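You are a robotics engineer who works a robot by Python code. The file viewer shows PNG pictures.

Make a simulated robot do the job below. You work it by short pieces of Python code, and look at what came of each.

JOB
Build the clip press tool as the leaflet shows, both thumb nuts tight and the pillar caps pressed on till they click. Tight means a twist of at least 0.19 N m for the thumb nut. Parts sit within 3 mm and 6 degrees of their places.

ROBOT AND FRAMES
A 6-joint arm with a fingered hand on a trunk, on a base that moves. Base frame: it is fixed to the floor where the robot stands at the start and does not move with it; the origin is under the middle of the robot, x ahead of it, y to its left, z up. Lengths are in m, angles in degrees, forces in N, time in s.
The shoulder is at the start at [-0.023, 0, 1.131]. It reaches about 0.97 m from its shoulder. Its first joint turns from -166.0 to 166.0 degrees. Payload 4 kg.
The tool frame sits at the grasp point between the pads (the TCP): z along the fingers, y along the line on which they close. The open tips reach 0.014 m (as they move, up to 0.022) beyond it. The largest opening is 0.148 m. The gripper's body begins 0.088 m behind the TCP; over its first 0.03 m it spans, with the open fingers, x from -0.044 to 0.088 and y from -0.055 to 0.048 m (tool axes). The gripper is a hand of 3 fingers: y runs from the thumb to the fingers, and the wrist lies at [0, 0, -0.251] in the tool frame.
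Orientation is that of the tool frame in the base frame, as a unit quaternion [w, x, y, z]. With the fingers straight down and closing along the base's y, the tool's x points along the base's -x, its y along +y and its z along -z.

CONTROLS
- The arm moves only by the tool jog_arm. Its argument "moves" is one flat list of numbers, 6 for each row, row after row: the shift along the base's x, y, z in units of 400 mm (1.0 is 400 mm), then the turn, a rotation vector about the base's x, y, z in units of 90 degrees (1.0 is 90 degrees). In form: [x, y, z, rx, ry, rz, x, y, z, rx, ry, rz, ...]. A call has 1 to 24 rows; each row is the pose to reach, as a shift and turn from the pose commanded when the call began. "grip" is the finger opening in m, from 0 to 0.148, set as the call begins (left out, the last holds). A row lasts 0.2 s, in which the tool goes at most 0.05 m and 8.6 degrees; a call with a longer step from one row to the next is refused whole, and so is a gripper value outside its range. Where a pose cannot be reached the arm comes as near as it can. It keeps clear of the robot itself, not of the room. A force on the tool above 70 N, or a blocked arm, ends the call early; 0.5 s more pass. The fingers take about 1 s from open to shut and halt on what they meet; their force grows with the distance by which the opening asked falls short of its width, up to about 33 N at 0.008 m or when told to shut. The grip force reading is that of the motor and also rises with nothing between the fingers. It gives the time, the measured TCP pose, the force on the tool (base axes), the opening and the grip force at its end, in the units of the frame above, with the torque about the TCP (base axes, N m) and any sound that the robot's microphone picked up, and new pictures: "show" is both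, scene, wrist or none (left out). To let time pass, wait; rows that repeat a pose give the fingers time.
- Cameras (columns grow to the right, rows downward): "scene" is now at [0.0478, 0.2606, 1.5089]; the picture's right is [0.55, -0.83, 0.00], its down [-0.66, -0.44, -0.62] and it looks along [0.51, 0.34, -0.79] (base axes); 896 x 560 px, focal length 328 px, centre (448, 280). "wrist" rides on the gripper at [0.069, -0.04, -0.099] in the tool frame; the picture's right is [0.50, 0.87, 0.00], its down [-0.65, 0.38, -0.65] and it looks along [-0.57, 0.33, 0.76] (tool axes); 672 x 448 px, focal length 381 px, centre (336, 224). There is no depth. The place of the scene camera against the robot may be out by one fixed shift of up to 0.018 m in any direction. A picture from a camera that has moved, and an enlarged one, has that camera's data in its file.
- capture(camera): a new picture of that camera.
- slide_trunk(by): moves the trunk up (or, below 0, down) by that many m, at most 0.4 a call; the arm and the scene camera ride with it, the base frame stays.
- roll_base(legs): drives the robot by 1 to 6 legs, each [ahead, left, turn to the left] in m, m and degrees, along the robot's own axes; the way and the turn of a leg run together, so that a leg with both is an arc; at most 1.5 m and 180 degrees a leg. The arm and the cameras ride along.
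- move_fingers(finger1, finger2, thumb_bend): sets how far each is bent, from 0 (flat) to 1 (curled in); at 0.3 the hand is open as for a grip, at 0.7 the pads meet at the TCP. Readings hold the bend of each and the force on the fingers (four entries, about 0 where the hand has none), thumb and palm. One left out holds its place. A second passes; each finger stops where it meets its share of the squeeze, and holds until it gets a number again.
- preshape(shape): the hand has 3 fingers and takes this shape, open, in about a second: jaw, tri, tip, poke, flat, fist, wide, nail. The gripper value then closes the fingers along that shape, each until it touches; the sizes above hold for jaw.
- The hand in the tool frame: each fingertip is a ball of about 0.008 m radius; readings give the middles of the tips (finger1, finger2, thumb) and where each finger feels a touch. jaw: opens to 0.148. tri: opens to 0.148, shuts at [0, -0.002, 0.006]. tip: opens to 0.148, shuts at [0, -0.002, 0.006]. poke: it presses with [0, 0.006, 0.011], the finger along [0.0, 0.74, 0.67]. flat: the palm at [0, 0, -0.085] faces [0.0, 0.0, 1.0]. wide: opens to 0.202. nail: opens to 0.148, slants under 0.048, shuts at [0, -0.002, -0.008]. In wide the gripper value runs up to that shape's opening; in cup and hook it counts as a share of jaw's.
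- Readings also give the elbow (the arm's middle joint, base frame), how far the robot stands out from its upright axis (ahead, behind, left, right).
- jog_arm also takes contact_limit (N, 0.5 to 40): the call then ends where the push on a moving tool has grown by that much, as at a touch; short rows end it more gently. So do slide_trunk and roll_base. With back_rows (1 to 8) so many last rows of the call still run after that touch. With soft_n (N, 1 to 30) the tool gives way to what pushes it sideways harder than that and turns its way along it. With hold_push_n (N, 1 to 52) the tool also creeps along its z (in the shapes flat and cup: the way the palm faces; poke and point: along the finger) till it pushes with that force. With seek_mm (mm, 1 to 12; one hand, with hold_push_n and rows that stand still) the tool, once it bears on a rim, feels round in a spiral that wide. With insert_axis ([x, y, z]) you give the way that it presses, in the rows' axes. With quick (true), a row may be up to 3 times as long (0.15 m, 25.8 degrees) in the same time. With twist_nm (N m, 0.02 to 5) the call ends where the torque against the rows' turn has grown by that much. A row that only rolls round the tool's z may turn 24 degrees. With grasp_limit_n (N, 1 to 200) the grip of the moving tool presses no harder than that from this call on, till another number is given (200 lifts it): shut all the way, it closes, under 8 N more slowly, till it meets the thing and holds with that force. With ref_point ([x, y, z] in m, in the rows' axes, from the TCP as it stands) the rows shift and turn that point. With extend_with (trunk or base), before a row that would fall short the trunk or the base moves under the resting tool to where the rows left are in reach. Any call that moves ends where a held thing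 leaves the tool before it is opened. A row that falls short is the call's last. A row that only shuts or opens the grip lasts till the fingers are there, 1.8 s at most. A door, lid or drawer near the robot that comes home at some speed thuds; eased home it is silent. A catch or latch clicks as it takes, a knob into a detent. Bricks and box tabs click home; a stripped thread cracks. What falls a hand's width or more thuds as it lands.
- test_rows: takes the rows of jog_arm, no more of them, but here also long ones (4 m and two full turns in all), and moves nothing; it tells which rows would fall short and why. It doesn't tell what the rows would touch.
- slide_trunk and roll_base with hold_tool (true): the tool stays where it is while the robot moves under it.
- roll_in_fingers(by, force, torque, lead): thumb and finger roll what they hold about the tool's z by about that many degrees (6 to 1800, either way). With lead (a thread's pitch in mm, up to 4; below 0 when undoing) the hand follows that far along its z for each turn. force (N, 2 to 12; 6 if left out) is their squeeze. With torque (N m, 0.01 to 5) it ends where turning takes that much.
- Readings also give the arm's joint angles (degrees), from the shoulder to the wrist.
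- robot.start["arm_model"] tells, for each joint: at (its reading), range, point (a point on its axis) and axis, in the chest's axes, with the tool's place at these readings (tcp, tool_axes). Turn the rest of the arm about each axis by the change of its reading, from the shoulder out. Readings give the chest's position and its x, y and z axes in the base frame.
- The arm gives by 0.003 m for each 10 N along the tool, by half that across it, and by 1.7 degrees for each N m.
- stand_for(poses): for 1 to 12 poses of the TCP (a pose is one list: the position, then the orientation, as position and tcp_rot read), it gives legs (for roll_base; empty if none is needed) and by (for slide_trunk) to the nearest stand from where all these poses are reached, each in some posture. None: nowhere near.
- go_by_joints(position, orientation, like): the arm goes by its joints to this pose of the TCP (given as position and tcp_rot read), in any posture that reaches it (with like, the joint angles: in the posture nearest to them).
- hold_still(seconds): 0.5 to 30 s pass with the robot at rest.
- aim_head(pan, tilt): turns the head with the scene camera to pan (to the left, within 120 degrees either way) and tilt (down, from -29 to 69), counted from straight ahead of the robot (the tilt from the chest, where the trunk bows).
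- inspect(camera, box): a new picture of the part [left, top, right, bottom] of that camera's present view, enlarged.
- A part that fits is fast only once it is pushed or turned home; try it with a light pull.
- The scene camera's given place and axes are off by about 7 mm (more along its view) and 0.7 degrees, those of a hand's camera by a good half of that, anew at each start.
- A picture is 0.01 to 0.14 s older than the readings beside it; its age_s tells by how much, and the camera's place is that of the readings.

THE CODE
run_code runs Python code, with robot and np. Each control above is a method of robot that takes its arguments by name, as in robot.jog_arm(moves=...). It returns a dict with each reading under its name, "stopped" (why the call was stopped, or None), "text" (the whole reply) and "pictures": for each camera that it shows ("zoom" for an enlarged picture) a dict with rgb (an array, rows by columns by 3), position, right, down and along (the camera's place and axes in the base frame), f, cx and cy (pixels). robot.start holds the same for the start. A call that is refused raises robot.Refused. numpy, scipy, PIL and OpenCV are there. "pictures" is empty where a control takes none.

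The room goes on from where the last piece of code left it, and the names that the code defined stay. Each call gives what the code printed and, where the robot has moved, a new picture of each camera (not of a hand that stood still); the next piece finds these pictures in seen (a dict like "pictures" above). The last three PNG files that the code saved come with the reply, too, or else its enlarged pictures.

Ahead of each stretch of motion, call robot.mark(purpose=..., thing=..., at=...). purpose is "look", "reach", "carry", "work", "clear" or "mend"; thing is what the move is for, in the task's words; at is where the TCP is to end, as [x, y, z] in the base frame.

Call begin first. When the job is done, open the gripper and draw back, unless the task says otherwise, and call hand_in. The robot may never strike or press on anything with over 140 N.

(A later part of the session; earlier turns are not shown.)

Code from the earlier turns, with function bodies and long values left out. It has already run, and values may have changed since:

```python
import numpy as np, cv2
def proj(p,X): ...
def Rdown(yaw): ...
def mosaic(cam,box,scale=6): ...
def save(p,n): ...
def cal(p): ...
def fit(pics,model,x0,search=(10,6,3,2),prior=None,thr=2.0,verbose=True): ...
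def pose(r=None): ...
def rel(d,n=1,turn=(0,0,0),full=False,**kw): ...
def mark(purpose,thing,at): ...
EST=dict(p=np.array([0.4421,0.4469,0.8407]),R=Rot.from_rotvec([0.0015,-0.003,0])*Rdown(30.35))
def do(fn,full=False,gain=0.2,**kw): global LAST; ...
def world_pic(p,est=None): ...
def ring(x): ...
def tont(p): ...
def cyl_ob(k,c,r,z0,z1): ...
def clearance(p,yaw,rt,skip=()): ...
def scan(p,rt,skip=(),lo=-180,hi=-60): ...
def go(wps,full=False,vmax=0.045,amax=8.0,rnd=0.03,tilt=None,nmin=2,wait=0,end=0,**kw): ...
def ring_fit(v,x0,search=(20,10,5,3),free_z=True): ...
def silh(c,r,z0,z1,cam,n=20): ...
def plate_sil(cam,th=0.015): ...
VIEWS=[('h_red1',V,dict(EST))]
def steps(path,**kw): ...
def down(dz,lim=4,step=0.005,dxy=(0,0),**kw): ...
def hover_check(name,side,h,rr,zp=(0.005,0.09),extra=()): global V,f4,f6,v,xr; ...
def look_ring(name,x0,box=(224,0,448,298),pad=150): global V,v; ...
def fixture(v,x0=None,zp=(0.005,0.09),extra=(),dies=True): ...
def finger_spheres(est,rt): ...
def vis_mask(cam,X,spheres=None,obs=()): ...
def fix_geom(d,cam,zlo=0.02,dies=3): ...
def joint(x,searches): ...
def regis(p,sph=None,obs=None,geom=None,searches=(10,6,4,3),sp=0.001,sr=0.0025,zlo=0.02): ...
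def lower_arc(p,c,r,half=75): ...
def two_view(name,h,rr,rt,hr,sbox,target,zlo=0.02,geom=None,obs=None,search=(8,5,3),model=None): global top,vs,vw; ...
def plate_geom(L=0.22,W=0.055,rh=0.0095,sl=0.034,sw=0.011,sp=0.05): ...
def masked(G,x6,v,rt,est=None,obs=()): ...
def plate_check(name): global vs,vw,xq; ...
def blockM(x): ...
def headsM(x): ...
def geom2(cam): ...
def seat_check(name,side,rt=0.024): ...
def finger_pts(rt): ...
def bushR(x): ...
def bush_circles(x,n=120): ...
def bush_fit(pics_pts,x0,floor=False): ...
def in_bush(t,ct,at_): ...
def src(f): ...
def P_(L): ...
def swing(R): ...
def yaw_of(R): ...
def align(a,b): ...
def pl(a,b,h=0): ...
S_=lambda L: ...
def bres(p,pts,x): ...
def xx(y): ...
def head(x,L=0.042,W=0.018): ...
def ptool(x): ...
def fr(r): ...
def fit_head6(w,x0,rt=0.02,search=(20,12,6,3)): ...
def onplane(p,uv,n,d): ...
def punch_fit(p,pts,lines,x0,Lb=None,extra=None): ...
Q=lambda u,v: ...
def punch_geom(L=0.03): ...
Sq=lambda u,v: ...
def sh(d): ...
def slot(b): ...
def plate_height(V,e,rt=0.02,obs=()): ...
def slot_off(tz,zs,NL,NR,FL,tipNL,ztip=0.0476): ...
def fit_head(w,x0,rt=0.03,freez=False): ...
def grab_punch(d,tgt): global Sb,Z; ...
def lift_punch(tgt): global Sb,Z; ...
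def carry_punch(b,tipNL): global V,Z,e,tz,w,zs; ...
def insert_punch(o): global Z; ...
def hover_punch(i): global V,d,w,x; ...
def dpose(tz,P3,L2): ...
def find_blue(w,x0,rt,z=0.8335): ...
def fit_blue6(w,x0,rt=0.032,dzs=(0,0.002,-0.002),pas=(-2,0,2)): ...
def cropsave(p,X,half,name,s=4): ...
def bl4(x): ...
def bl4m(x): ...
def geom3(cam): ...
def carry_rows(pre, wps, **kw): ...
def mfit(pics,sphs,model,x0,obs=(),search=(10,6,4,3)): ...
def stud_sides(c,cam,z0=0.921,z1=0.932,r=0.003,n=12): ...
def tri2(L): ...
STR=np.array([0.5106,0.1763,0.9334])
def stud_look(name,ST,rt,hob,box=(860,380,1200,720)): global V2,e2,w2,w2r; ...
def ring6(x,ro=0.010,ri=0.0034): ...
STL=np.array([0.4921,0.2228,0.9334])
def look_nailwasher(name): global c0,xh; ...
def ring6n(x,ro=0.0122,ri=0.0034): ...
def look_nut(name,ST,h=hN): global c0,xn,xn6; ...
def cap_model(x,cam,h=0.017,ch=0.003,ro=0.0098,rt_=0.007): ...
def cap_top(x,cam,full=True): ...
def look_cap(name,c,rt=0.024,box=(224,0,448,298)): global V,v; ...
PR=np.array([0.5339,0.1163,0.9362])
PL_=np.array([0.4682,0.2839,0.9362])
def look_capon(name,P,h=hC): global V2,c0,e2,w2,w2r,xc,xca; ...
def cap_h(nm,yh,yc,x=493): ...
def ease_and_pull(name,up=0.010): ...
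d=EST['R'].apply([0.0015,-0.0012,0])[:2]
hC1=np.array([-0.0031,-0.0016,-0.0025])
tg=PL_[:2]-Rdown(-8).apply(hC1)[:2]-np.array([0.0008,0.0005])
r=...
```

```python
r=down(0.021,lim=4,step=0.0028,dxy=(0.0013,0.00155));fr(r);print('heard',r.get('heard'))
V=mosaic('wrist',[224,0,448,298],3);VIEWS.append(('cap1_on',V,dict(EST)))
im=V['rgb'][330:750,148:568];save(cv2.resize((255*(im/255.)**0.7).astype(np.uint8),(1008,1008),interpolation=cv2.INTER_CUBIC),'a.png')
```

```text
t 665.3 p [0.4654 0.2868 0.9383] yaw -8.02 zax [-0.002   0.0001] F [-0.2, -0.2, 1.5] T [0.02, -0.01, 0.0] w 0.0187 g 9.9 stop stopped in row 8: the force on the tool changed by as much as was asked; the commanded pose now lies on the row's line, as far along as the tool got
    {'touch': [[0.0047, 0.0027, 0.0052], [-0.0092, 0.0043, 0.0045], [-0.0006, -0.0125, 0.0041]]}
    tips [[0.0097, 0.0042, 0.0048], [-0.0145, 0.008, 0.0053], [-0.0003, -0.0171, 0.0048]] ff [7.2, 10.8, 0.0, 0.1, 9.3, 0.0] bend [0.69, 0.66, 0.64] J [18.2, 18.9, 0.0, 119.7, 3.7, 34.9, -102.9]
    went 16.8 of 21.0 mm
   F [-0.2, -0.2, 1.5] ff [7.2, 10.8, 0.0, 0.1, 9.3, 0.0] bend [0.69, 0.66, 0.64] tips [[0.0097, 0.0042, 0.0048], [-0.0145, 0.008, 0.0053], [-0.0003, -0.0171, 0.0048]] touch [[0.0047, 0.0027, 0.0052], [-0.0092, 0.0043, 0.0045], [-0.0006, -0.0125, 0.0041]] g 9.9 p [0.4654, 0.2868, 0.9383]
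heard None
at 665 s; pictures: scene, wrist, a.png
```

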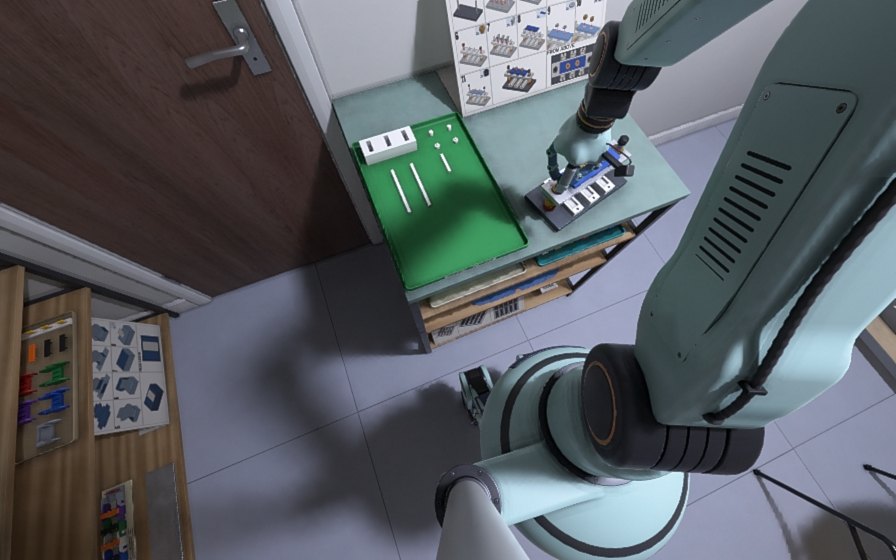

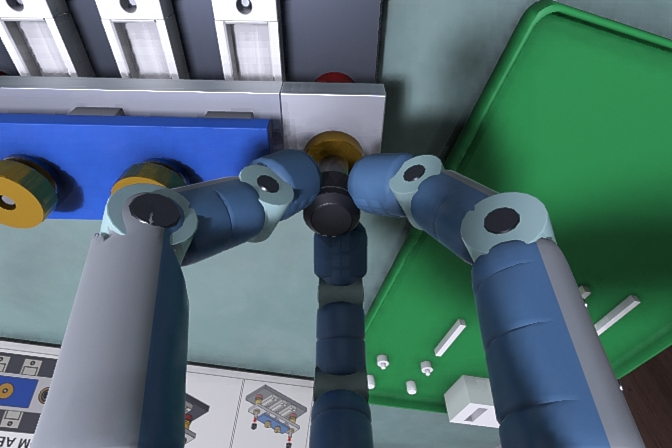

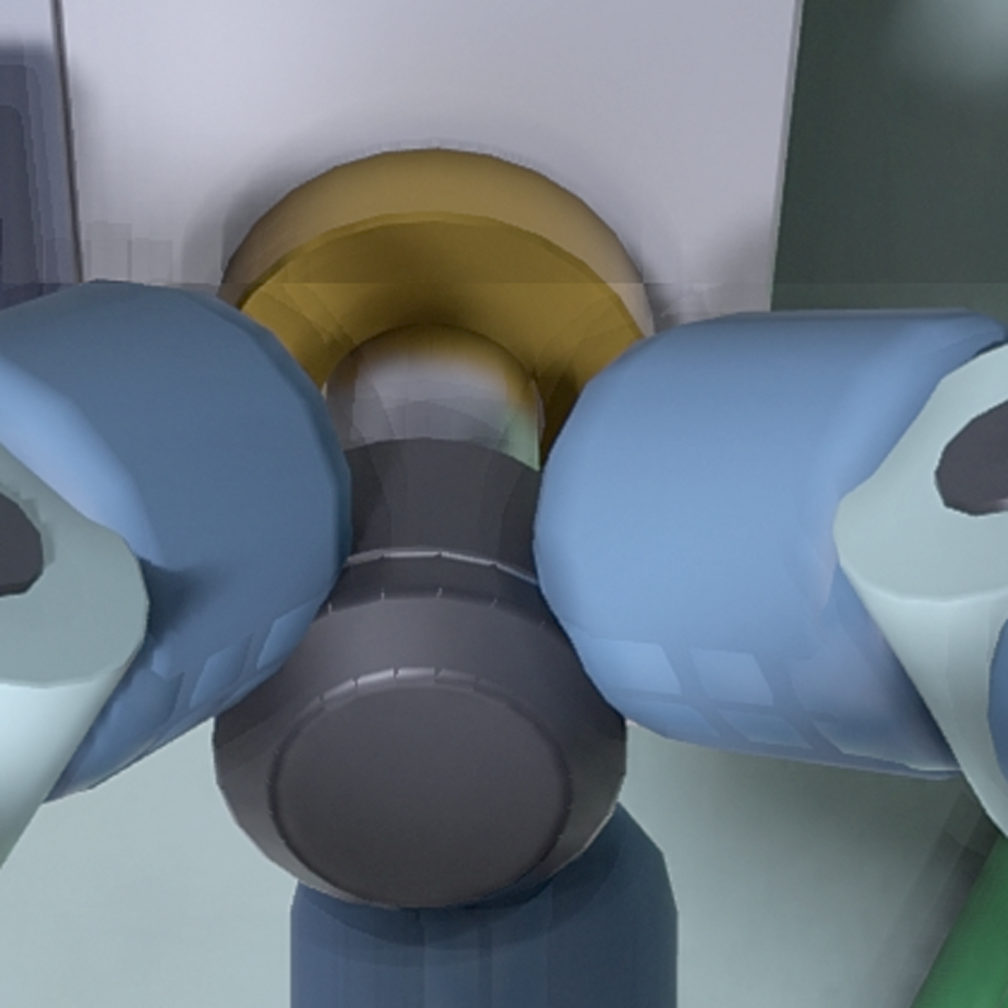

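```python
mark('work','pillar cap',np.r_[EST['p'][:2],0.934])
zc0=EST['p'][2]
mv=[0.0]*6
for i in range(1,8): mv+=[0,0,-0.0018*i/0.4,0,0,0]
r=do(robot.jog_arm,True,moves=[float(x) for x in mv],contact_limit=26,grasp_limit_n=26);fr(r);print('heard',r.get('heard'))
if r['stopped'] is None: EST['p']=np.r_[EST['p'][:2],zc0-0.0126]
V=mosaic('wrist',[224,0,448,298],3);VIEWS.append(('cap1_pr',V,{'p':pose(r)[0],'R':EST['R']}))
im=V['rgb'][330:750,148:568];save(cv2.resize((255*(im/255.)**0.7).astype(np.uint8),(1008,1008),interpolation=cv2.INTER_CUBIC),'a.png')
```

```text
t 667.3 p [0.4654 0.286  0.9339] yaw -8.15 zax [ 0.0019 -0.0021] F [-3.1, 0.9, 23.7] T [-0.02, -0.08, -0.06] w 0.0195 g 26.0 stop None
    {'touch': [[0.0054, 0.0035, 0.0047], [-0.0105, 0.0058, 0.0036], [-0.0015, -0.0101, 0.0036]], 'heard': 'snap'}
    tips [[0.0089, 0.0038, 0.0036], [-0.0125, 0.0087, 0.0037], [0.0, -0.0152, 0.0044]] ff [27.8, 28.6, 0.1, 0.0, 27.5, 0.0] bend [0.7, 0.67, 0.64] J [18.2, 19.4, 0.0, 120.0, 3.9, 33.6, -103.1]
    meas-est mm [-0.3 -0.6  8.2] deg [-0.12 -0.13 -0.16]
   F [-3.1, 0.9, 23.7] ff [27.8, 28.6, 0.1, 0.0, 27.5, 0.0] bend [0.7, 0.67, 0.64] tips [[0.0089, 0.0038, 0.0036], [-0.0125, 0.0087, 0.0037], [0.0, -0.0152, 0.0044]] touch [[0.0054, 0.0035, 0.0047], [-0.0105, 0.0058, 0.0036], [-0.0015, -0.0101, 0.0036]] g 26.0 p [0.4654, 0.286, 0.9339]
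heard snap
at 667 s; pictures: scene, wrist, a.png
```

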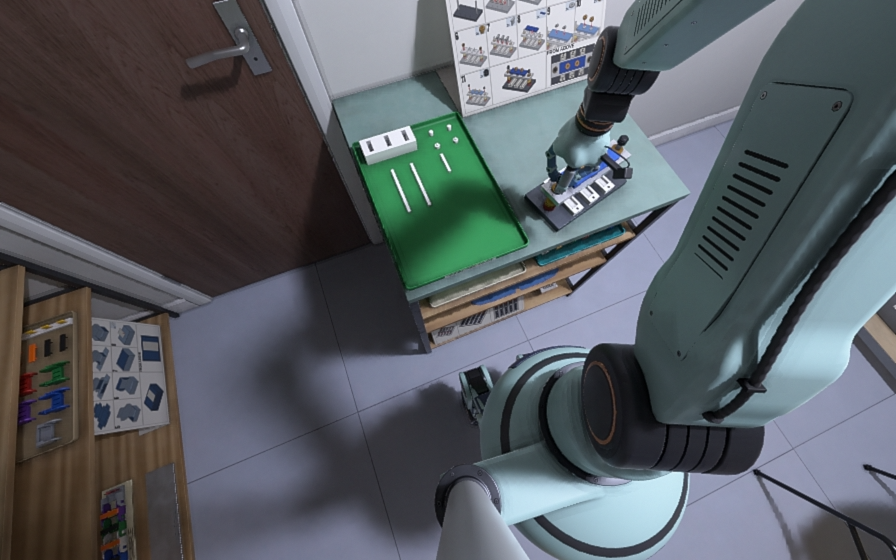

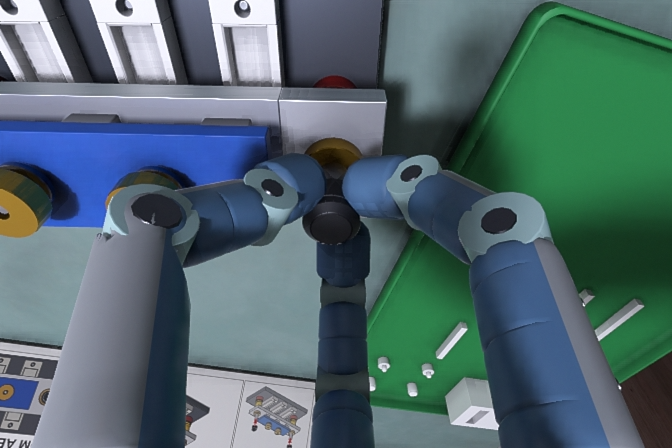

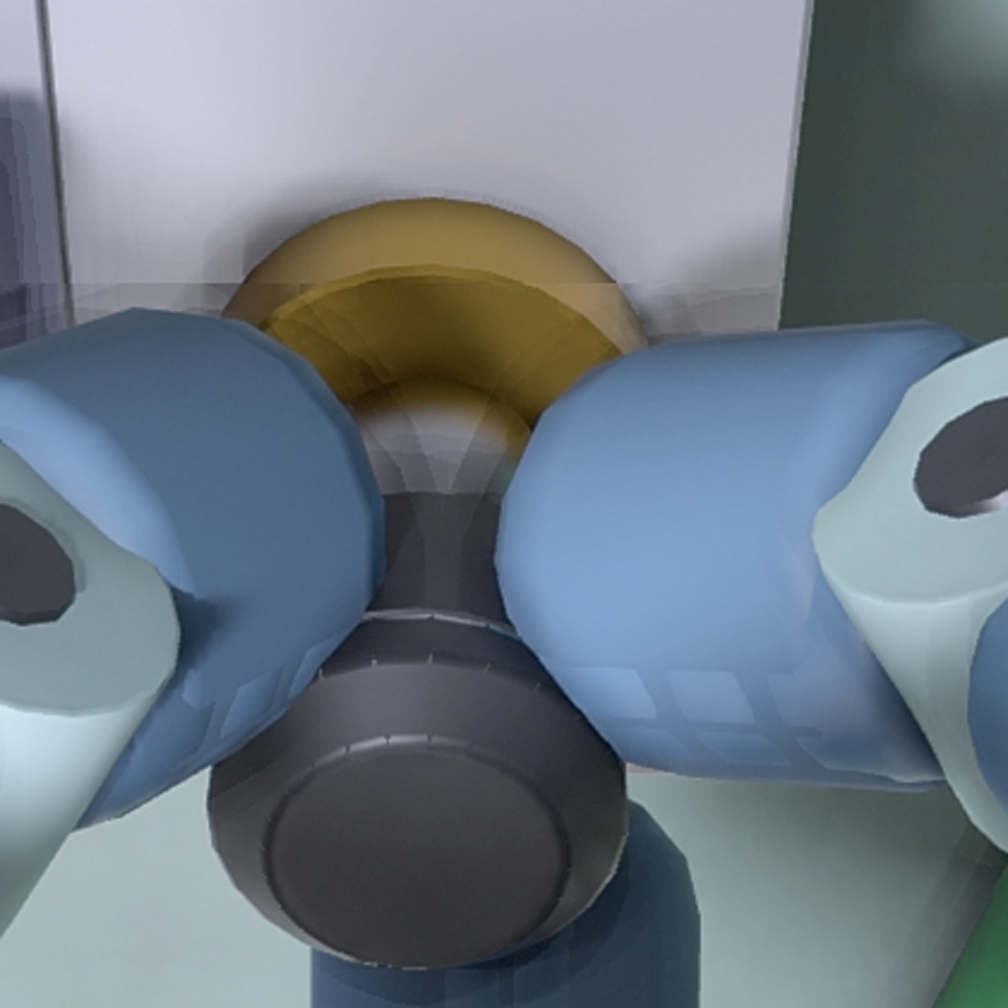

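```python
mv=[]
for f in (0.5,1,1,1,1): mv+=[0,0,0.0113*f/0.4,0,0,0]
r=do(robot.jog_arm,True,moves=[float(x) for x in mv],grasp_limit_n=14);print('heard',r.get('heard'),r.get('mean force'))
fz=0.5*(r['mean force'][2]+r['contact_force'][2])
if fz>-1.2:
    dz=float(np.clip((fz+2.0)/3.0e3,0,0.0015))
    mv=[]
    for f in (0.5,1,1,1,1): mv+=[0,0,dz*f/0.4,0,0,0]
    r=do(robot.jog_arm,True,moves=[float(x) for x in mv]);print('step',dz,'heard',r.get('heard'),r.get('mean force'))
V=mosaic('wrist',[224,0,448,298],3);VIEWS.append(('cap1_pull',V,{'p':pose(r)[0],'R':EST['R']}))
im=V['rgb'][330:750,148:568];save(cv2.resize((255*(im/255.)**0.7).astype(np.uint8),(1008,1008),interpolation=cv2.INTER_CUBIC),'a.png')
```

```text
t 668.3 p [0.465  0.287  0.9365] yaw -8.15 zax [-0.0001 -0.002 ] F [-2.3, 1.4, -0.8] T [0.03, 0.0, -0.01] w 0.0178 g 14.2 stop None
    {'mean force': [-1.54, 1.03, -0.53], 'touch': [[0.0055, 0.0027, 0.0029], [-0.0105, 0.0051, 0.0045], [-0.001, -0.0126, 0.004]]}
    tips [[0.0098, 0.0041, 0.0044], [-0.0127, 0.0091, 0.0048], [-0.0006, -0.017, 0.005]] ff [13.1, 13.0, 0.1, 0.0, 11.9, 0.0] bend [0.69, 0.66, 0.64] J [18.2, 19.0, 0.0, 119.9, 3.8, 34.4, -102.9]
    meas-est mm [-0.7  0.4 -0.5] deg [-0.12 -0.01 -0.16]
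heard None [-1.54, 1.03, -0.53]
t 669.4 p [0.4651 0.287  0.9368] yaw -8.15 zax [-0.0021 -0.0019] F [-2.3, 1.0, -2.0] T [-0.08, 0.04, -0.01] w 0.0176 g 14.3 stop None
    {'mean force': [-3.38, 0.94, -2.55], 'touch': [[0.0053, 0.0026, 0.0045], [-0.0098, 0.0056, 0.0042], [-0.0013, -0.0116, 0.0045]]}
    tips [[0.0098, 0.0041, 0.0044], [-0.0127, 0.0091, 0.0048], [-0.0006, -0.017, 0.005]] ff [13.0, 12.4, 0.0, 0.1, 11.8, 0.1] bend [0.69, 0.66, 0.64] J [18.1, 19.0, 0.0, 119.8, 3.7, 34.5, -102.9]
    meas-est mm [-0.4  0.3 -0.5] deg [-0.08  0.1  -0.13]
step 0.000445 heard None [-3.38, 0.94, -2.55]
at 669 s; pictures: scene, wrist, a.png
```

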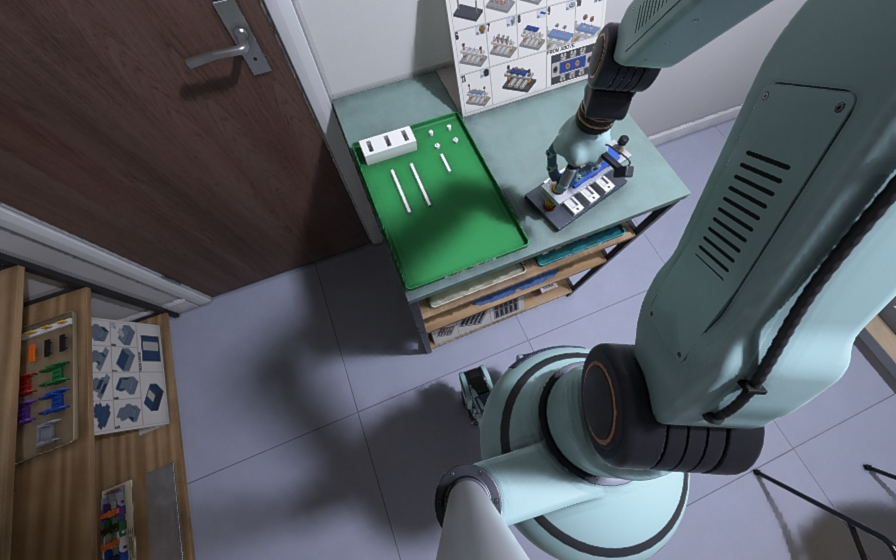

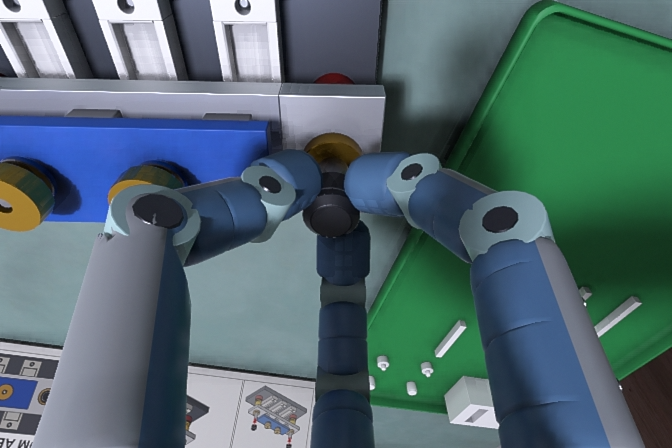

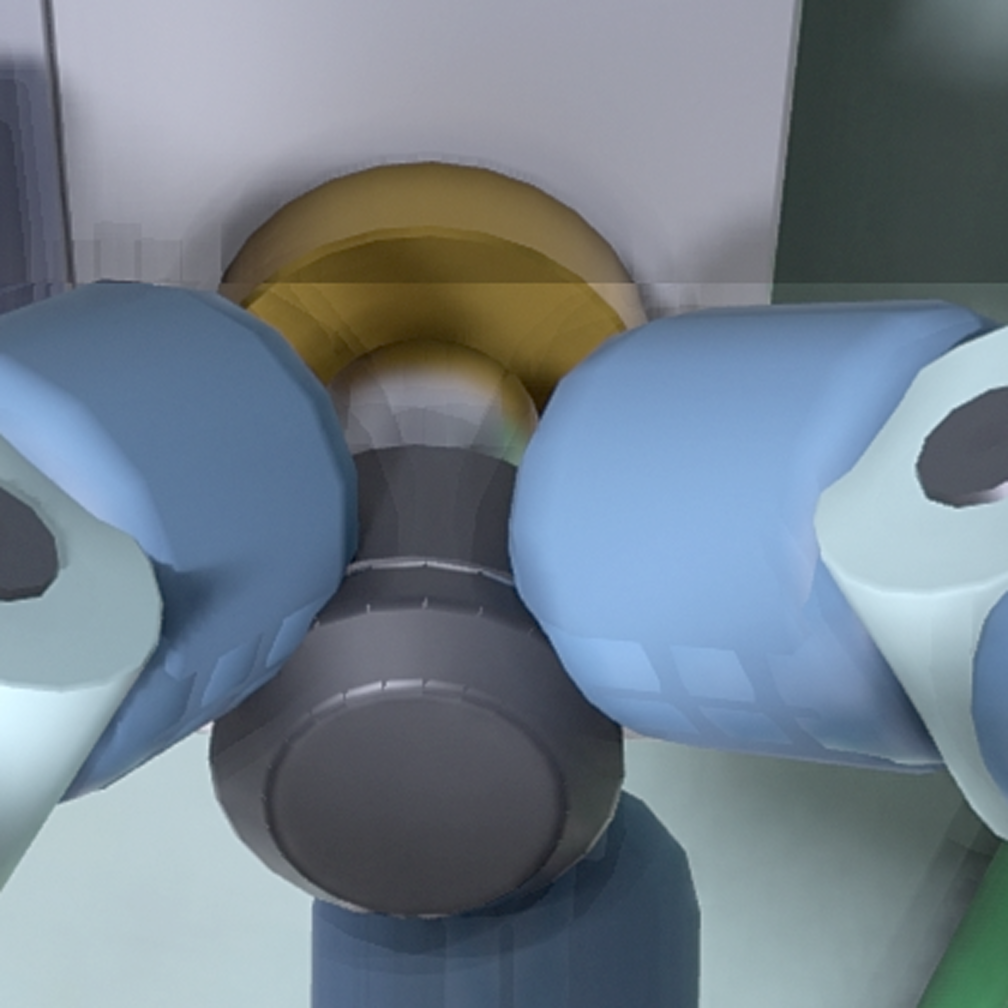

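```python
end=np.array([0.495,0.225,1.06])
mark('clear','pillar cap',end)
mv=[0,0,-0.0008/0.4,0,0,0]*3
r=do(robot.jog_arm,True,moves=[float(x) for x in mv],grip=0.045);print('heard',r.get('heard'));fr(r)
r=go([(np.r_[EST['p'][:2],1.0],-8),(end,-8)],grip=0.08);fr(r);print('heard',r.get('heard'))
Sx=mosaic('scene',[520,115,669,235],6);save(Sx['rgb'][:760],'s.png')
V=mosaic('wrist',[0,0,672,298],3);VIEWS.append(('final',V,dict(EST)))
save(cv2.resize(V['rgb'][:640,300:1750],(1450,640),interpolation=cv2.INTER_AREA),'a.png')
```

```text
t 671.0 p [0.4662 0.2862 0.9364] yaw -8.15 zax [-0.0001 -0.002 ] F [-0.5, 0.0, 0.3] T [-0.01, 0.04, 0.01] w 0.0469 g 0.2 stop None
    {'mean force': [-0.3, 0.1, 0.26]}
    tips [[0.0271, 0.0146, 0.0052], [-0.0268, 0.015, 0.0061], [-0.0001, -0.0307, 0.0052]] ff [0.0, 0.0, 0.1, 0.0, 0.0, 0.1] bend [0.58, 0.58, 0.57] J [18.2, 19.1, 0.0, 119.7, 3.8, 34.5, -103.0]
    meas-est mm [ 0.7 -0.5 -0.1] deg [-0.09 -0.01 -0.13]
heard None
   F [-0.5, 0.0, 0.3] ff [0.0, 0.0, 0.1, 0.0, 0.0, 0.1] bend [0.58, 0.58, 0.57] tips [[0.0271, 0.0146, 0.0052], [-0.0268, 0.015, 0.0061], [-0.0001, -0.0307, 0.0052]] touch None g 0.2 p [0.4662, 0.2862, 0.9364]
t 672.7 p [0.4948 0.2241 1.0604] yaw -8.15 zax [-0.0001 -0.002 ] F [-1.1, 0.4, -0.1] T [-0.02, 0.0, 0.02] w 0.0793 g 0.2 stop None
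    meas-est mm [-0.2 -0.9  0.4] deg [-0.11  0.01 -0.15]
   F [-1.1, 0.4, -0.1] ff [0.1, 0.1, 0.0, 0.1, 0.0, 0.0] bend [0.48, 0.48, 0.48] tips [[0.0409, 0.0237, 0.0055], [-0.0405, 0.024, 0.0055], [0.0, -0.0481, 0.0063]] touch None g 0.2 p [0.4948, 0.2241, 1.0604]
heard None
at 673 s; pictures: scene, wrist, s.png, a.png
```

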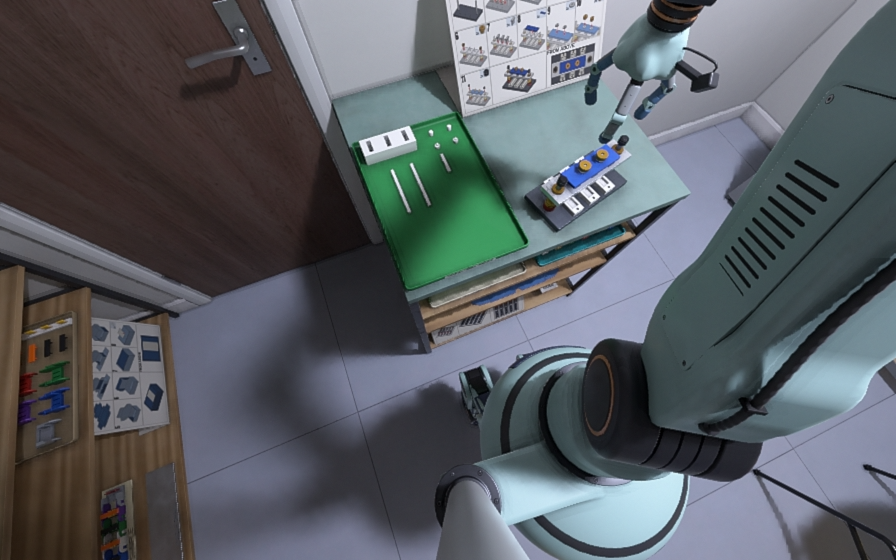

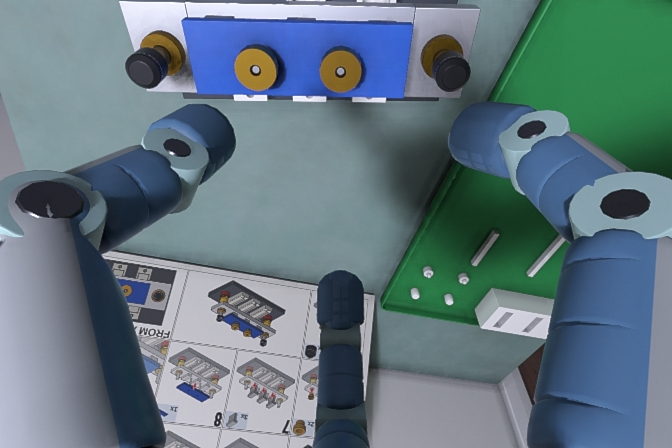

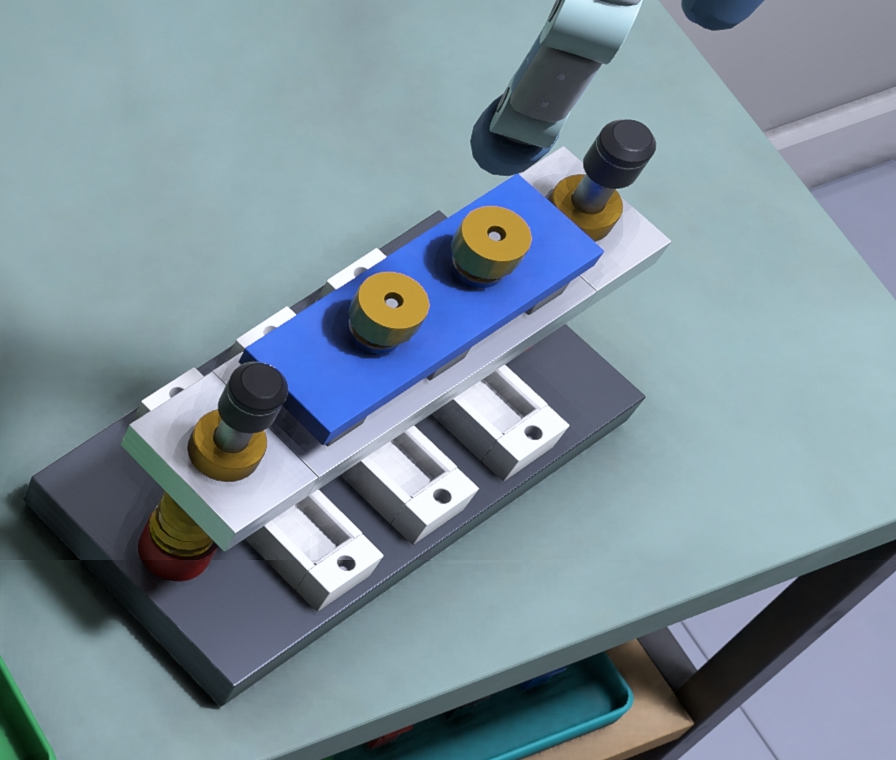

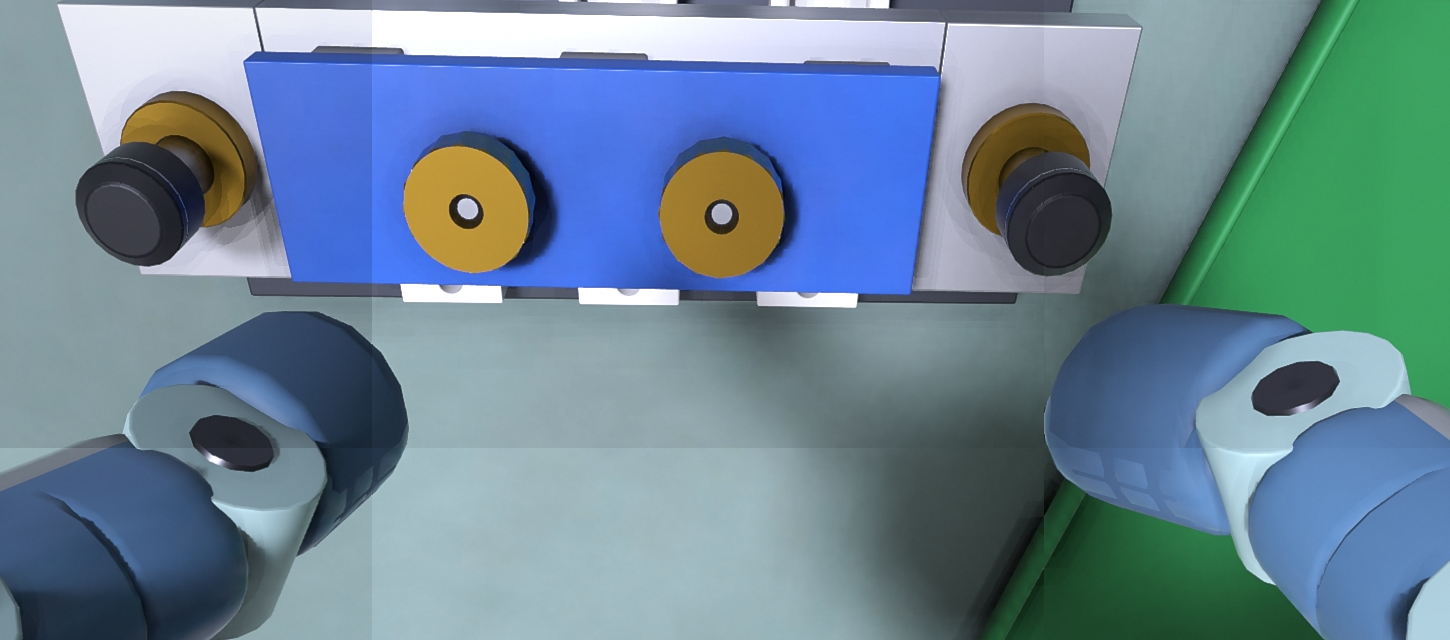

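```python
strips=[]
for nm in ('nut2_r2','nut1_h','cap2_h','final'):
    _,Vx,ex=[v_ for v_ in VIEWS if v_[0]==nm][-1];wx=world_pic(Vx,ex)
    sph=finger_spheres(ex,0.018 if nm!='final' else 0.048);sph=(sph[0],sph[1]-0.004)
    c=mfit([wx],[sph],lambda y:ring(np.r_[y,0.0122,0.0034]),np.r_[STR[:2],0.9348],search=(20,10,5,3));print(nm,c)
    A=np.radians(np.linspace(90,300,1260));Rr=np.linspace(0.0132,0.0112,90)
    P=np.stack([c[0]+Rr[:,None]*np.cos(A),c[1]+Rr[:,None]*np.sin(A),np.full((90,1260),c[2])],-1).reshape(-1,3)
    uv=proj(wx,P).reshape(90,1260,2).astype(np.float32)-0.5
    st=cv2.remap(wx['rgb'],uv[...,0],uv[...,1],cv2.INTER_LINEAR);st=(255*(st/255.)**0.6).astype(np.uint8)
    for a in np.arange(90,300,22.5): st[-12:,int((a-90)*6)]=(255,0,255)
    strips.append(st);strips.append(np.zeros((6,1260,3),np.uint8))
save(np.concatenate(strips),'a.png')
_,Vx,ex=VIEWS[-1];wx=world_pic(Vx,ex);s=cal(Sx)
for k,P in (('capL',PL_),('capR',PR)):
    print(k,fit([s],lambda y:cap_top(np.r_[P[:2],y[0]],s['position']),[0.943],search=(8,4,3),thr=1.0))
for k,P in (('nutL',STL),('nutR',STR)):
    print(k,fit([s],lambda y:ring(np.r_[P[:2],y[0],0.0122,0.0034]),[0.935],search=(8,4,3)))
```

```text
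mfit med 0.32 n [80]
nut2_r2 [0.5096 0.1763 0.9355]
  mfit med 0.08 n [37]
nut1_h [0.51   0.1752 0.9358]
  mfit med 0.31 n [59]
cap2_h [0.5098 0.1757 0.933 ]
  mfit med 0.21 n [80]
final [0.5105 0.1772 0.9343]
  fit med 0.57 px, inl 57/82
capL [0.9428]
  fit med 0.62 px, inl 62/82
capR [0.9425]
  fit med 0.70 px, inl 50/80
nutL [0.9359]
  fit med 0.23 px, inl 74/80
nutR [0.9355]
at 673 s; pictures: a.png
```

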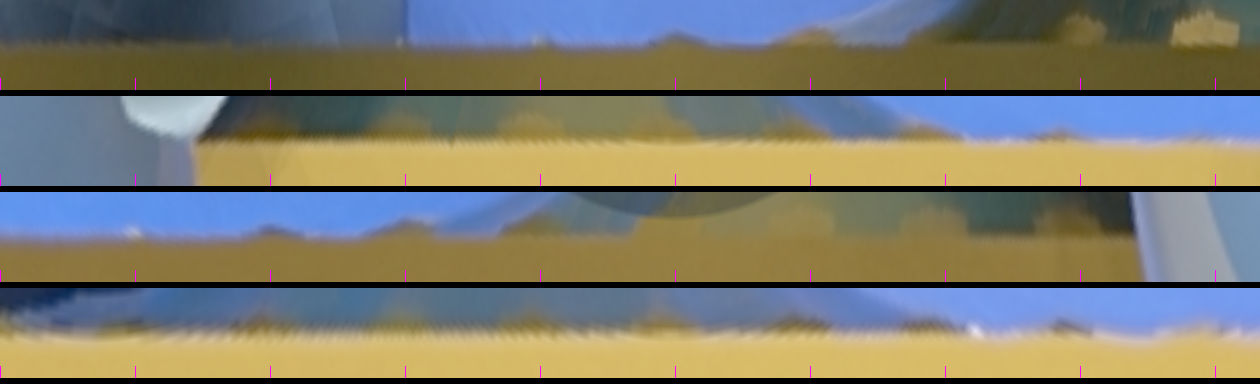

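Request:
hand_in()

```text
Handed in.
```

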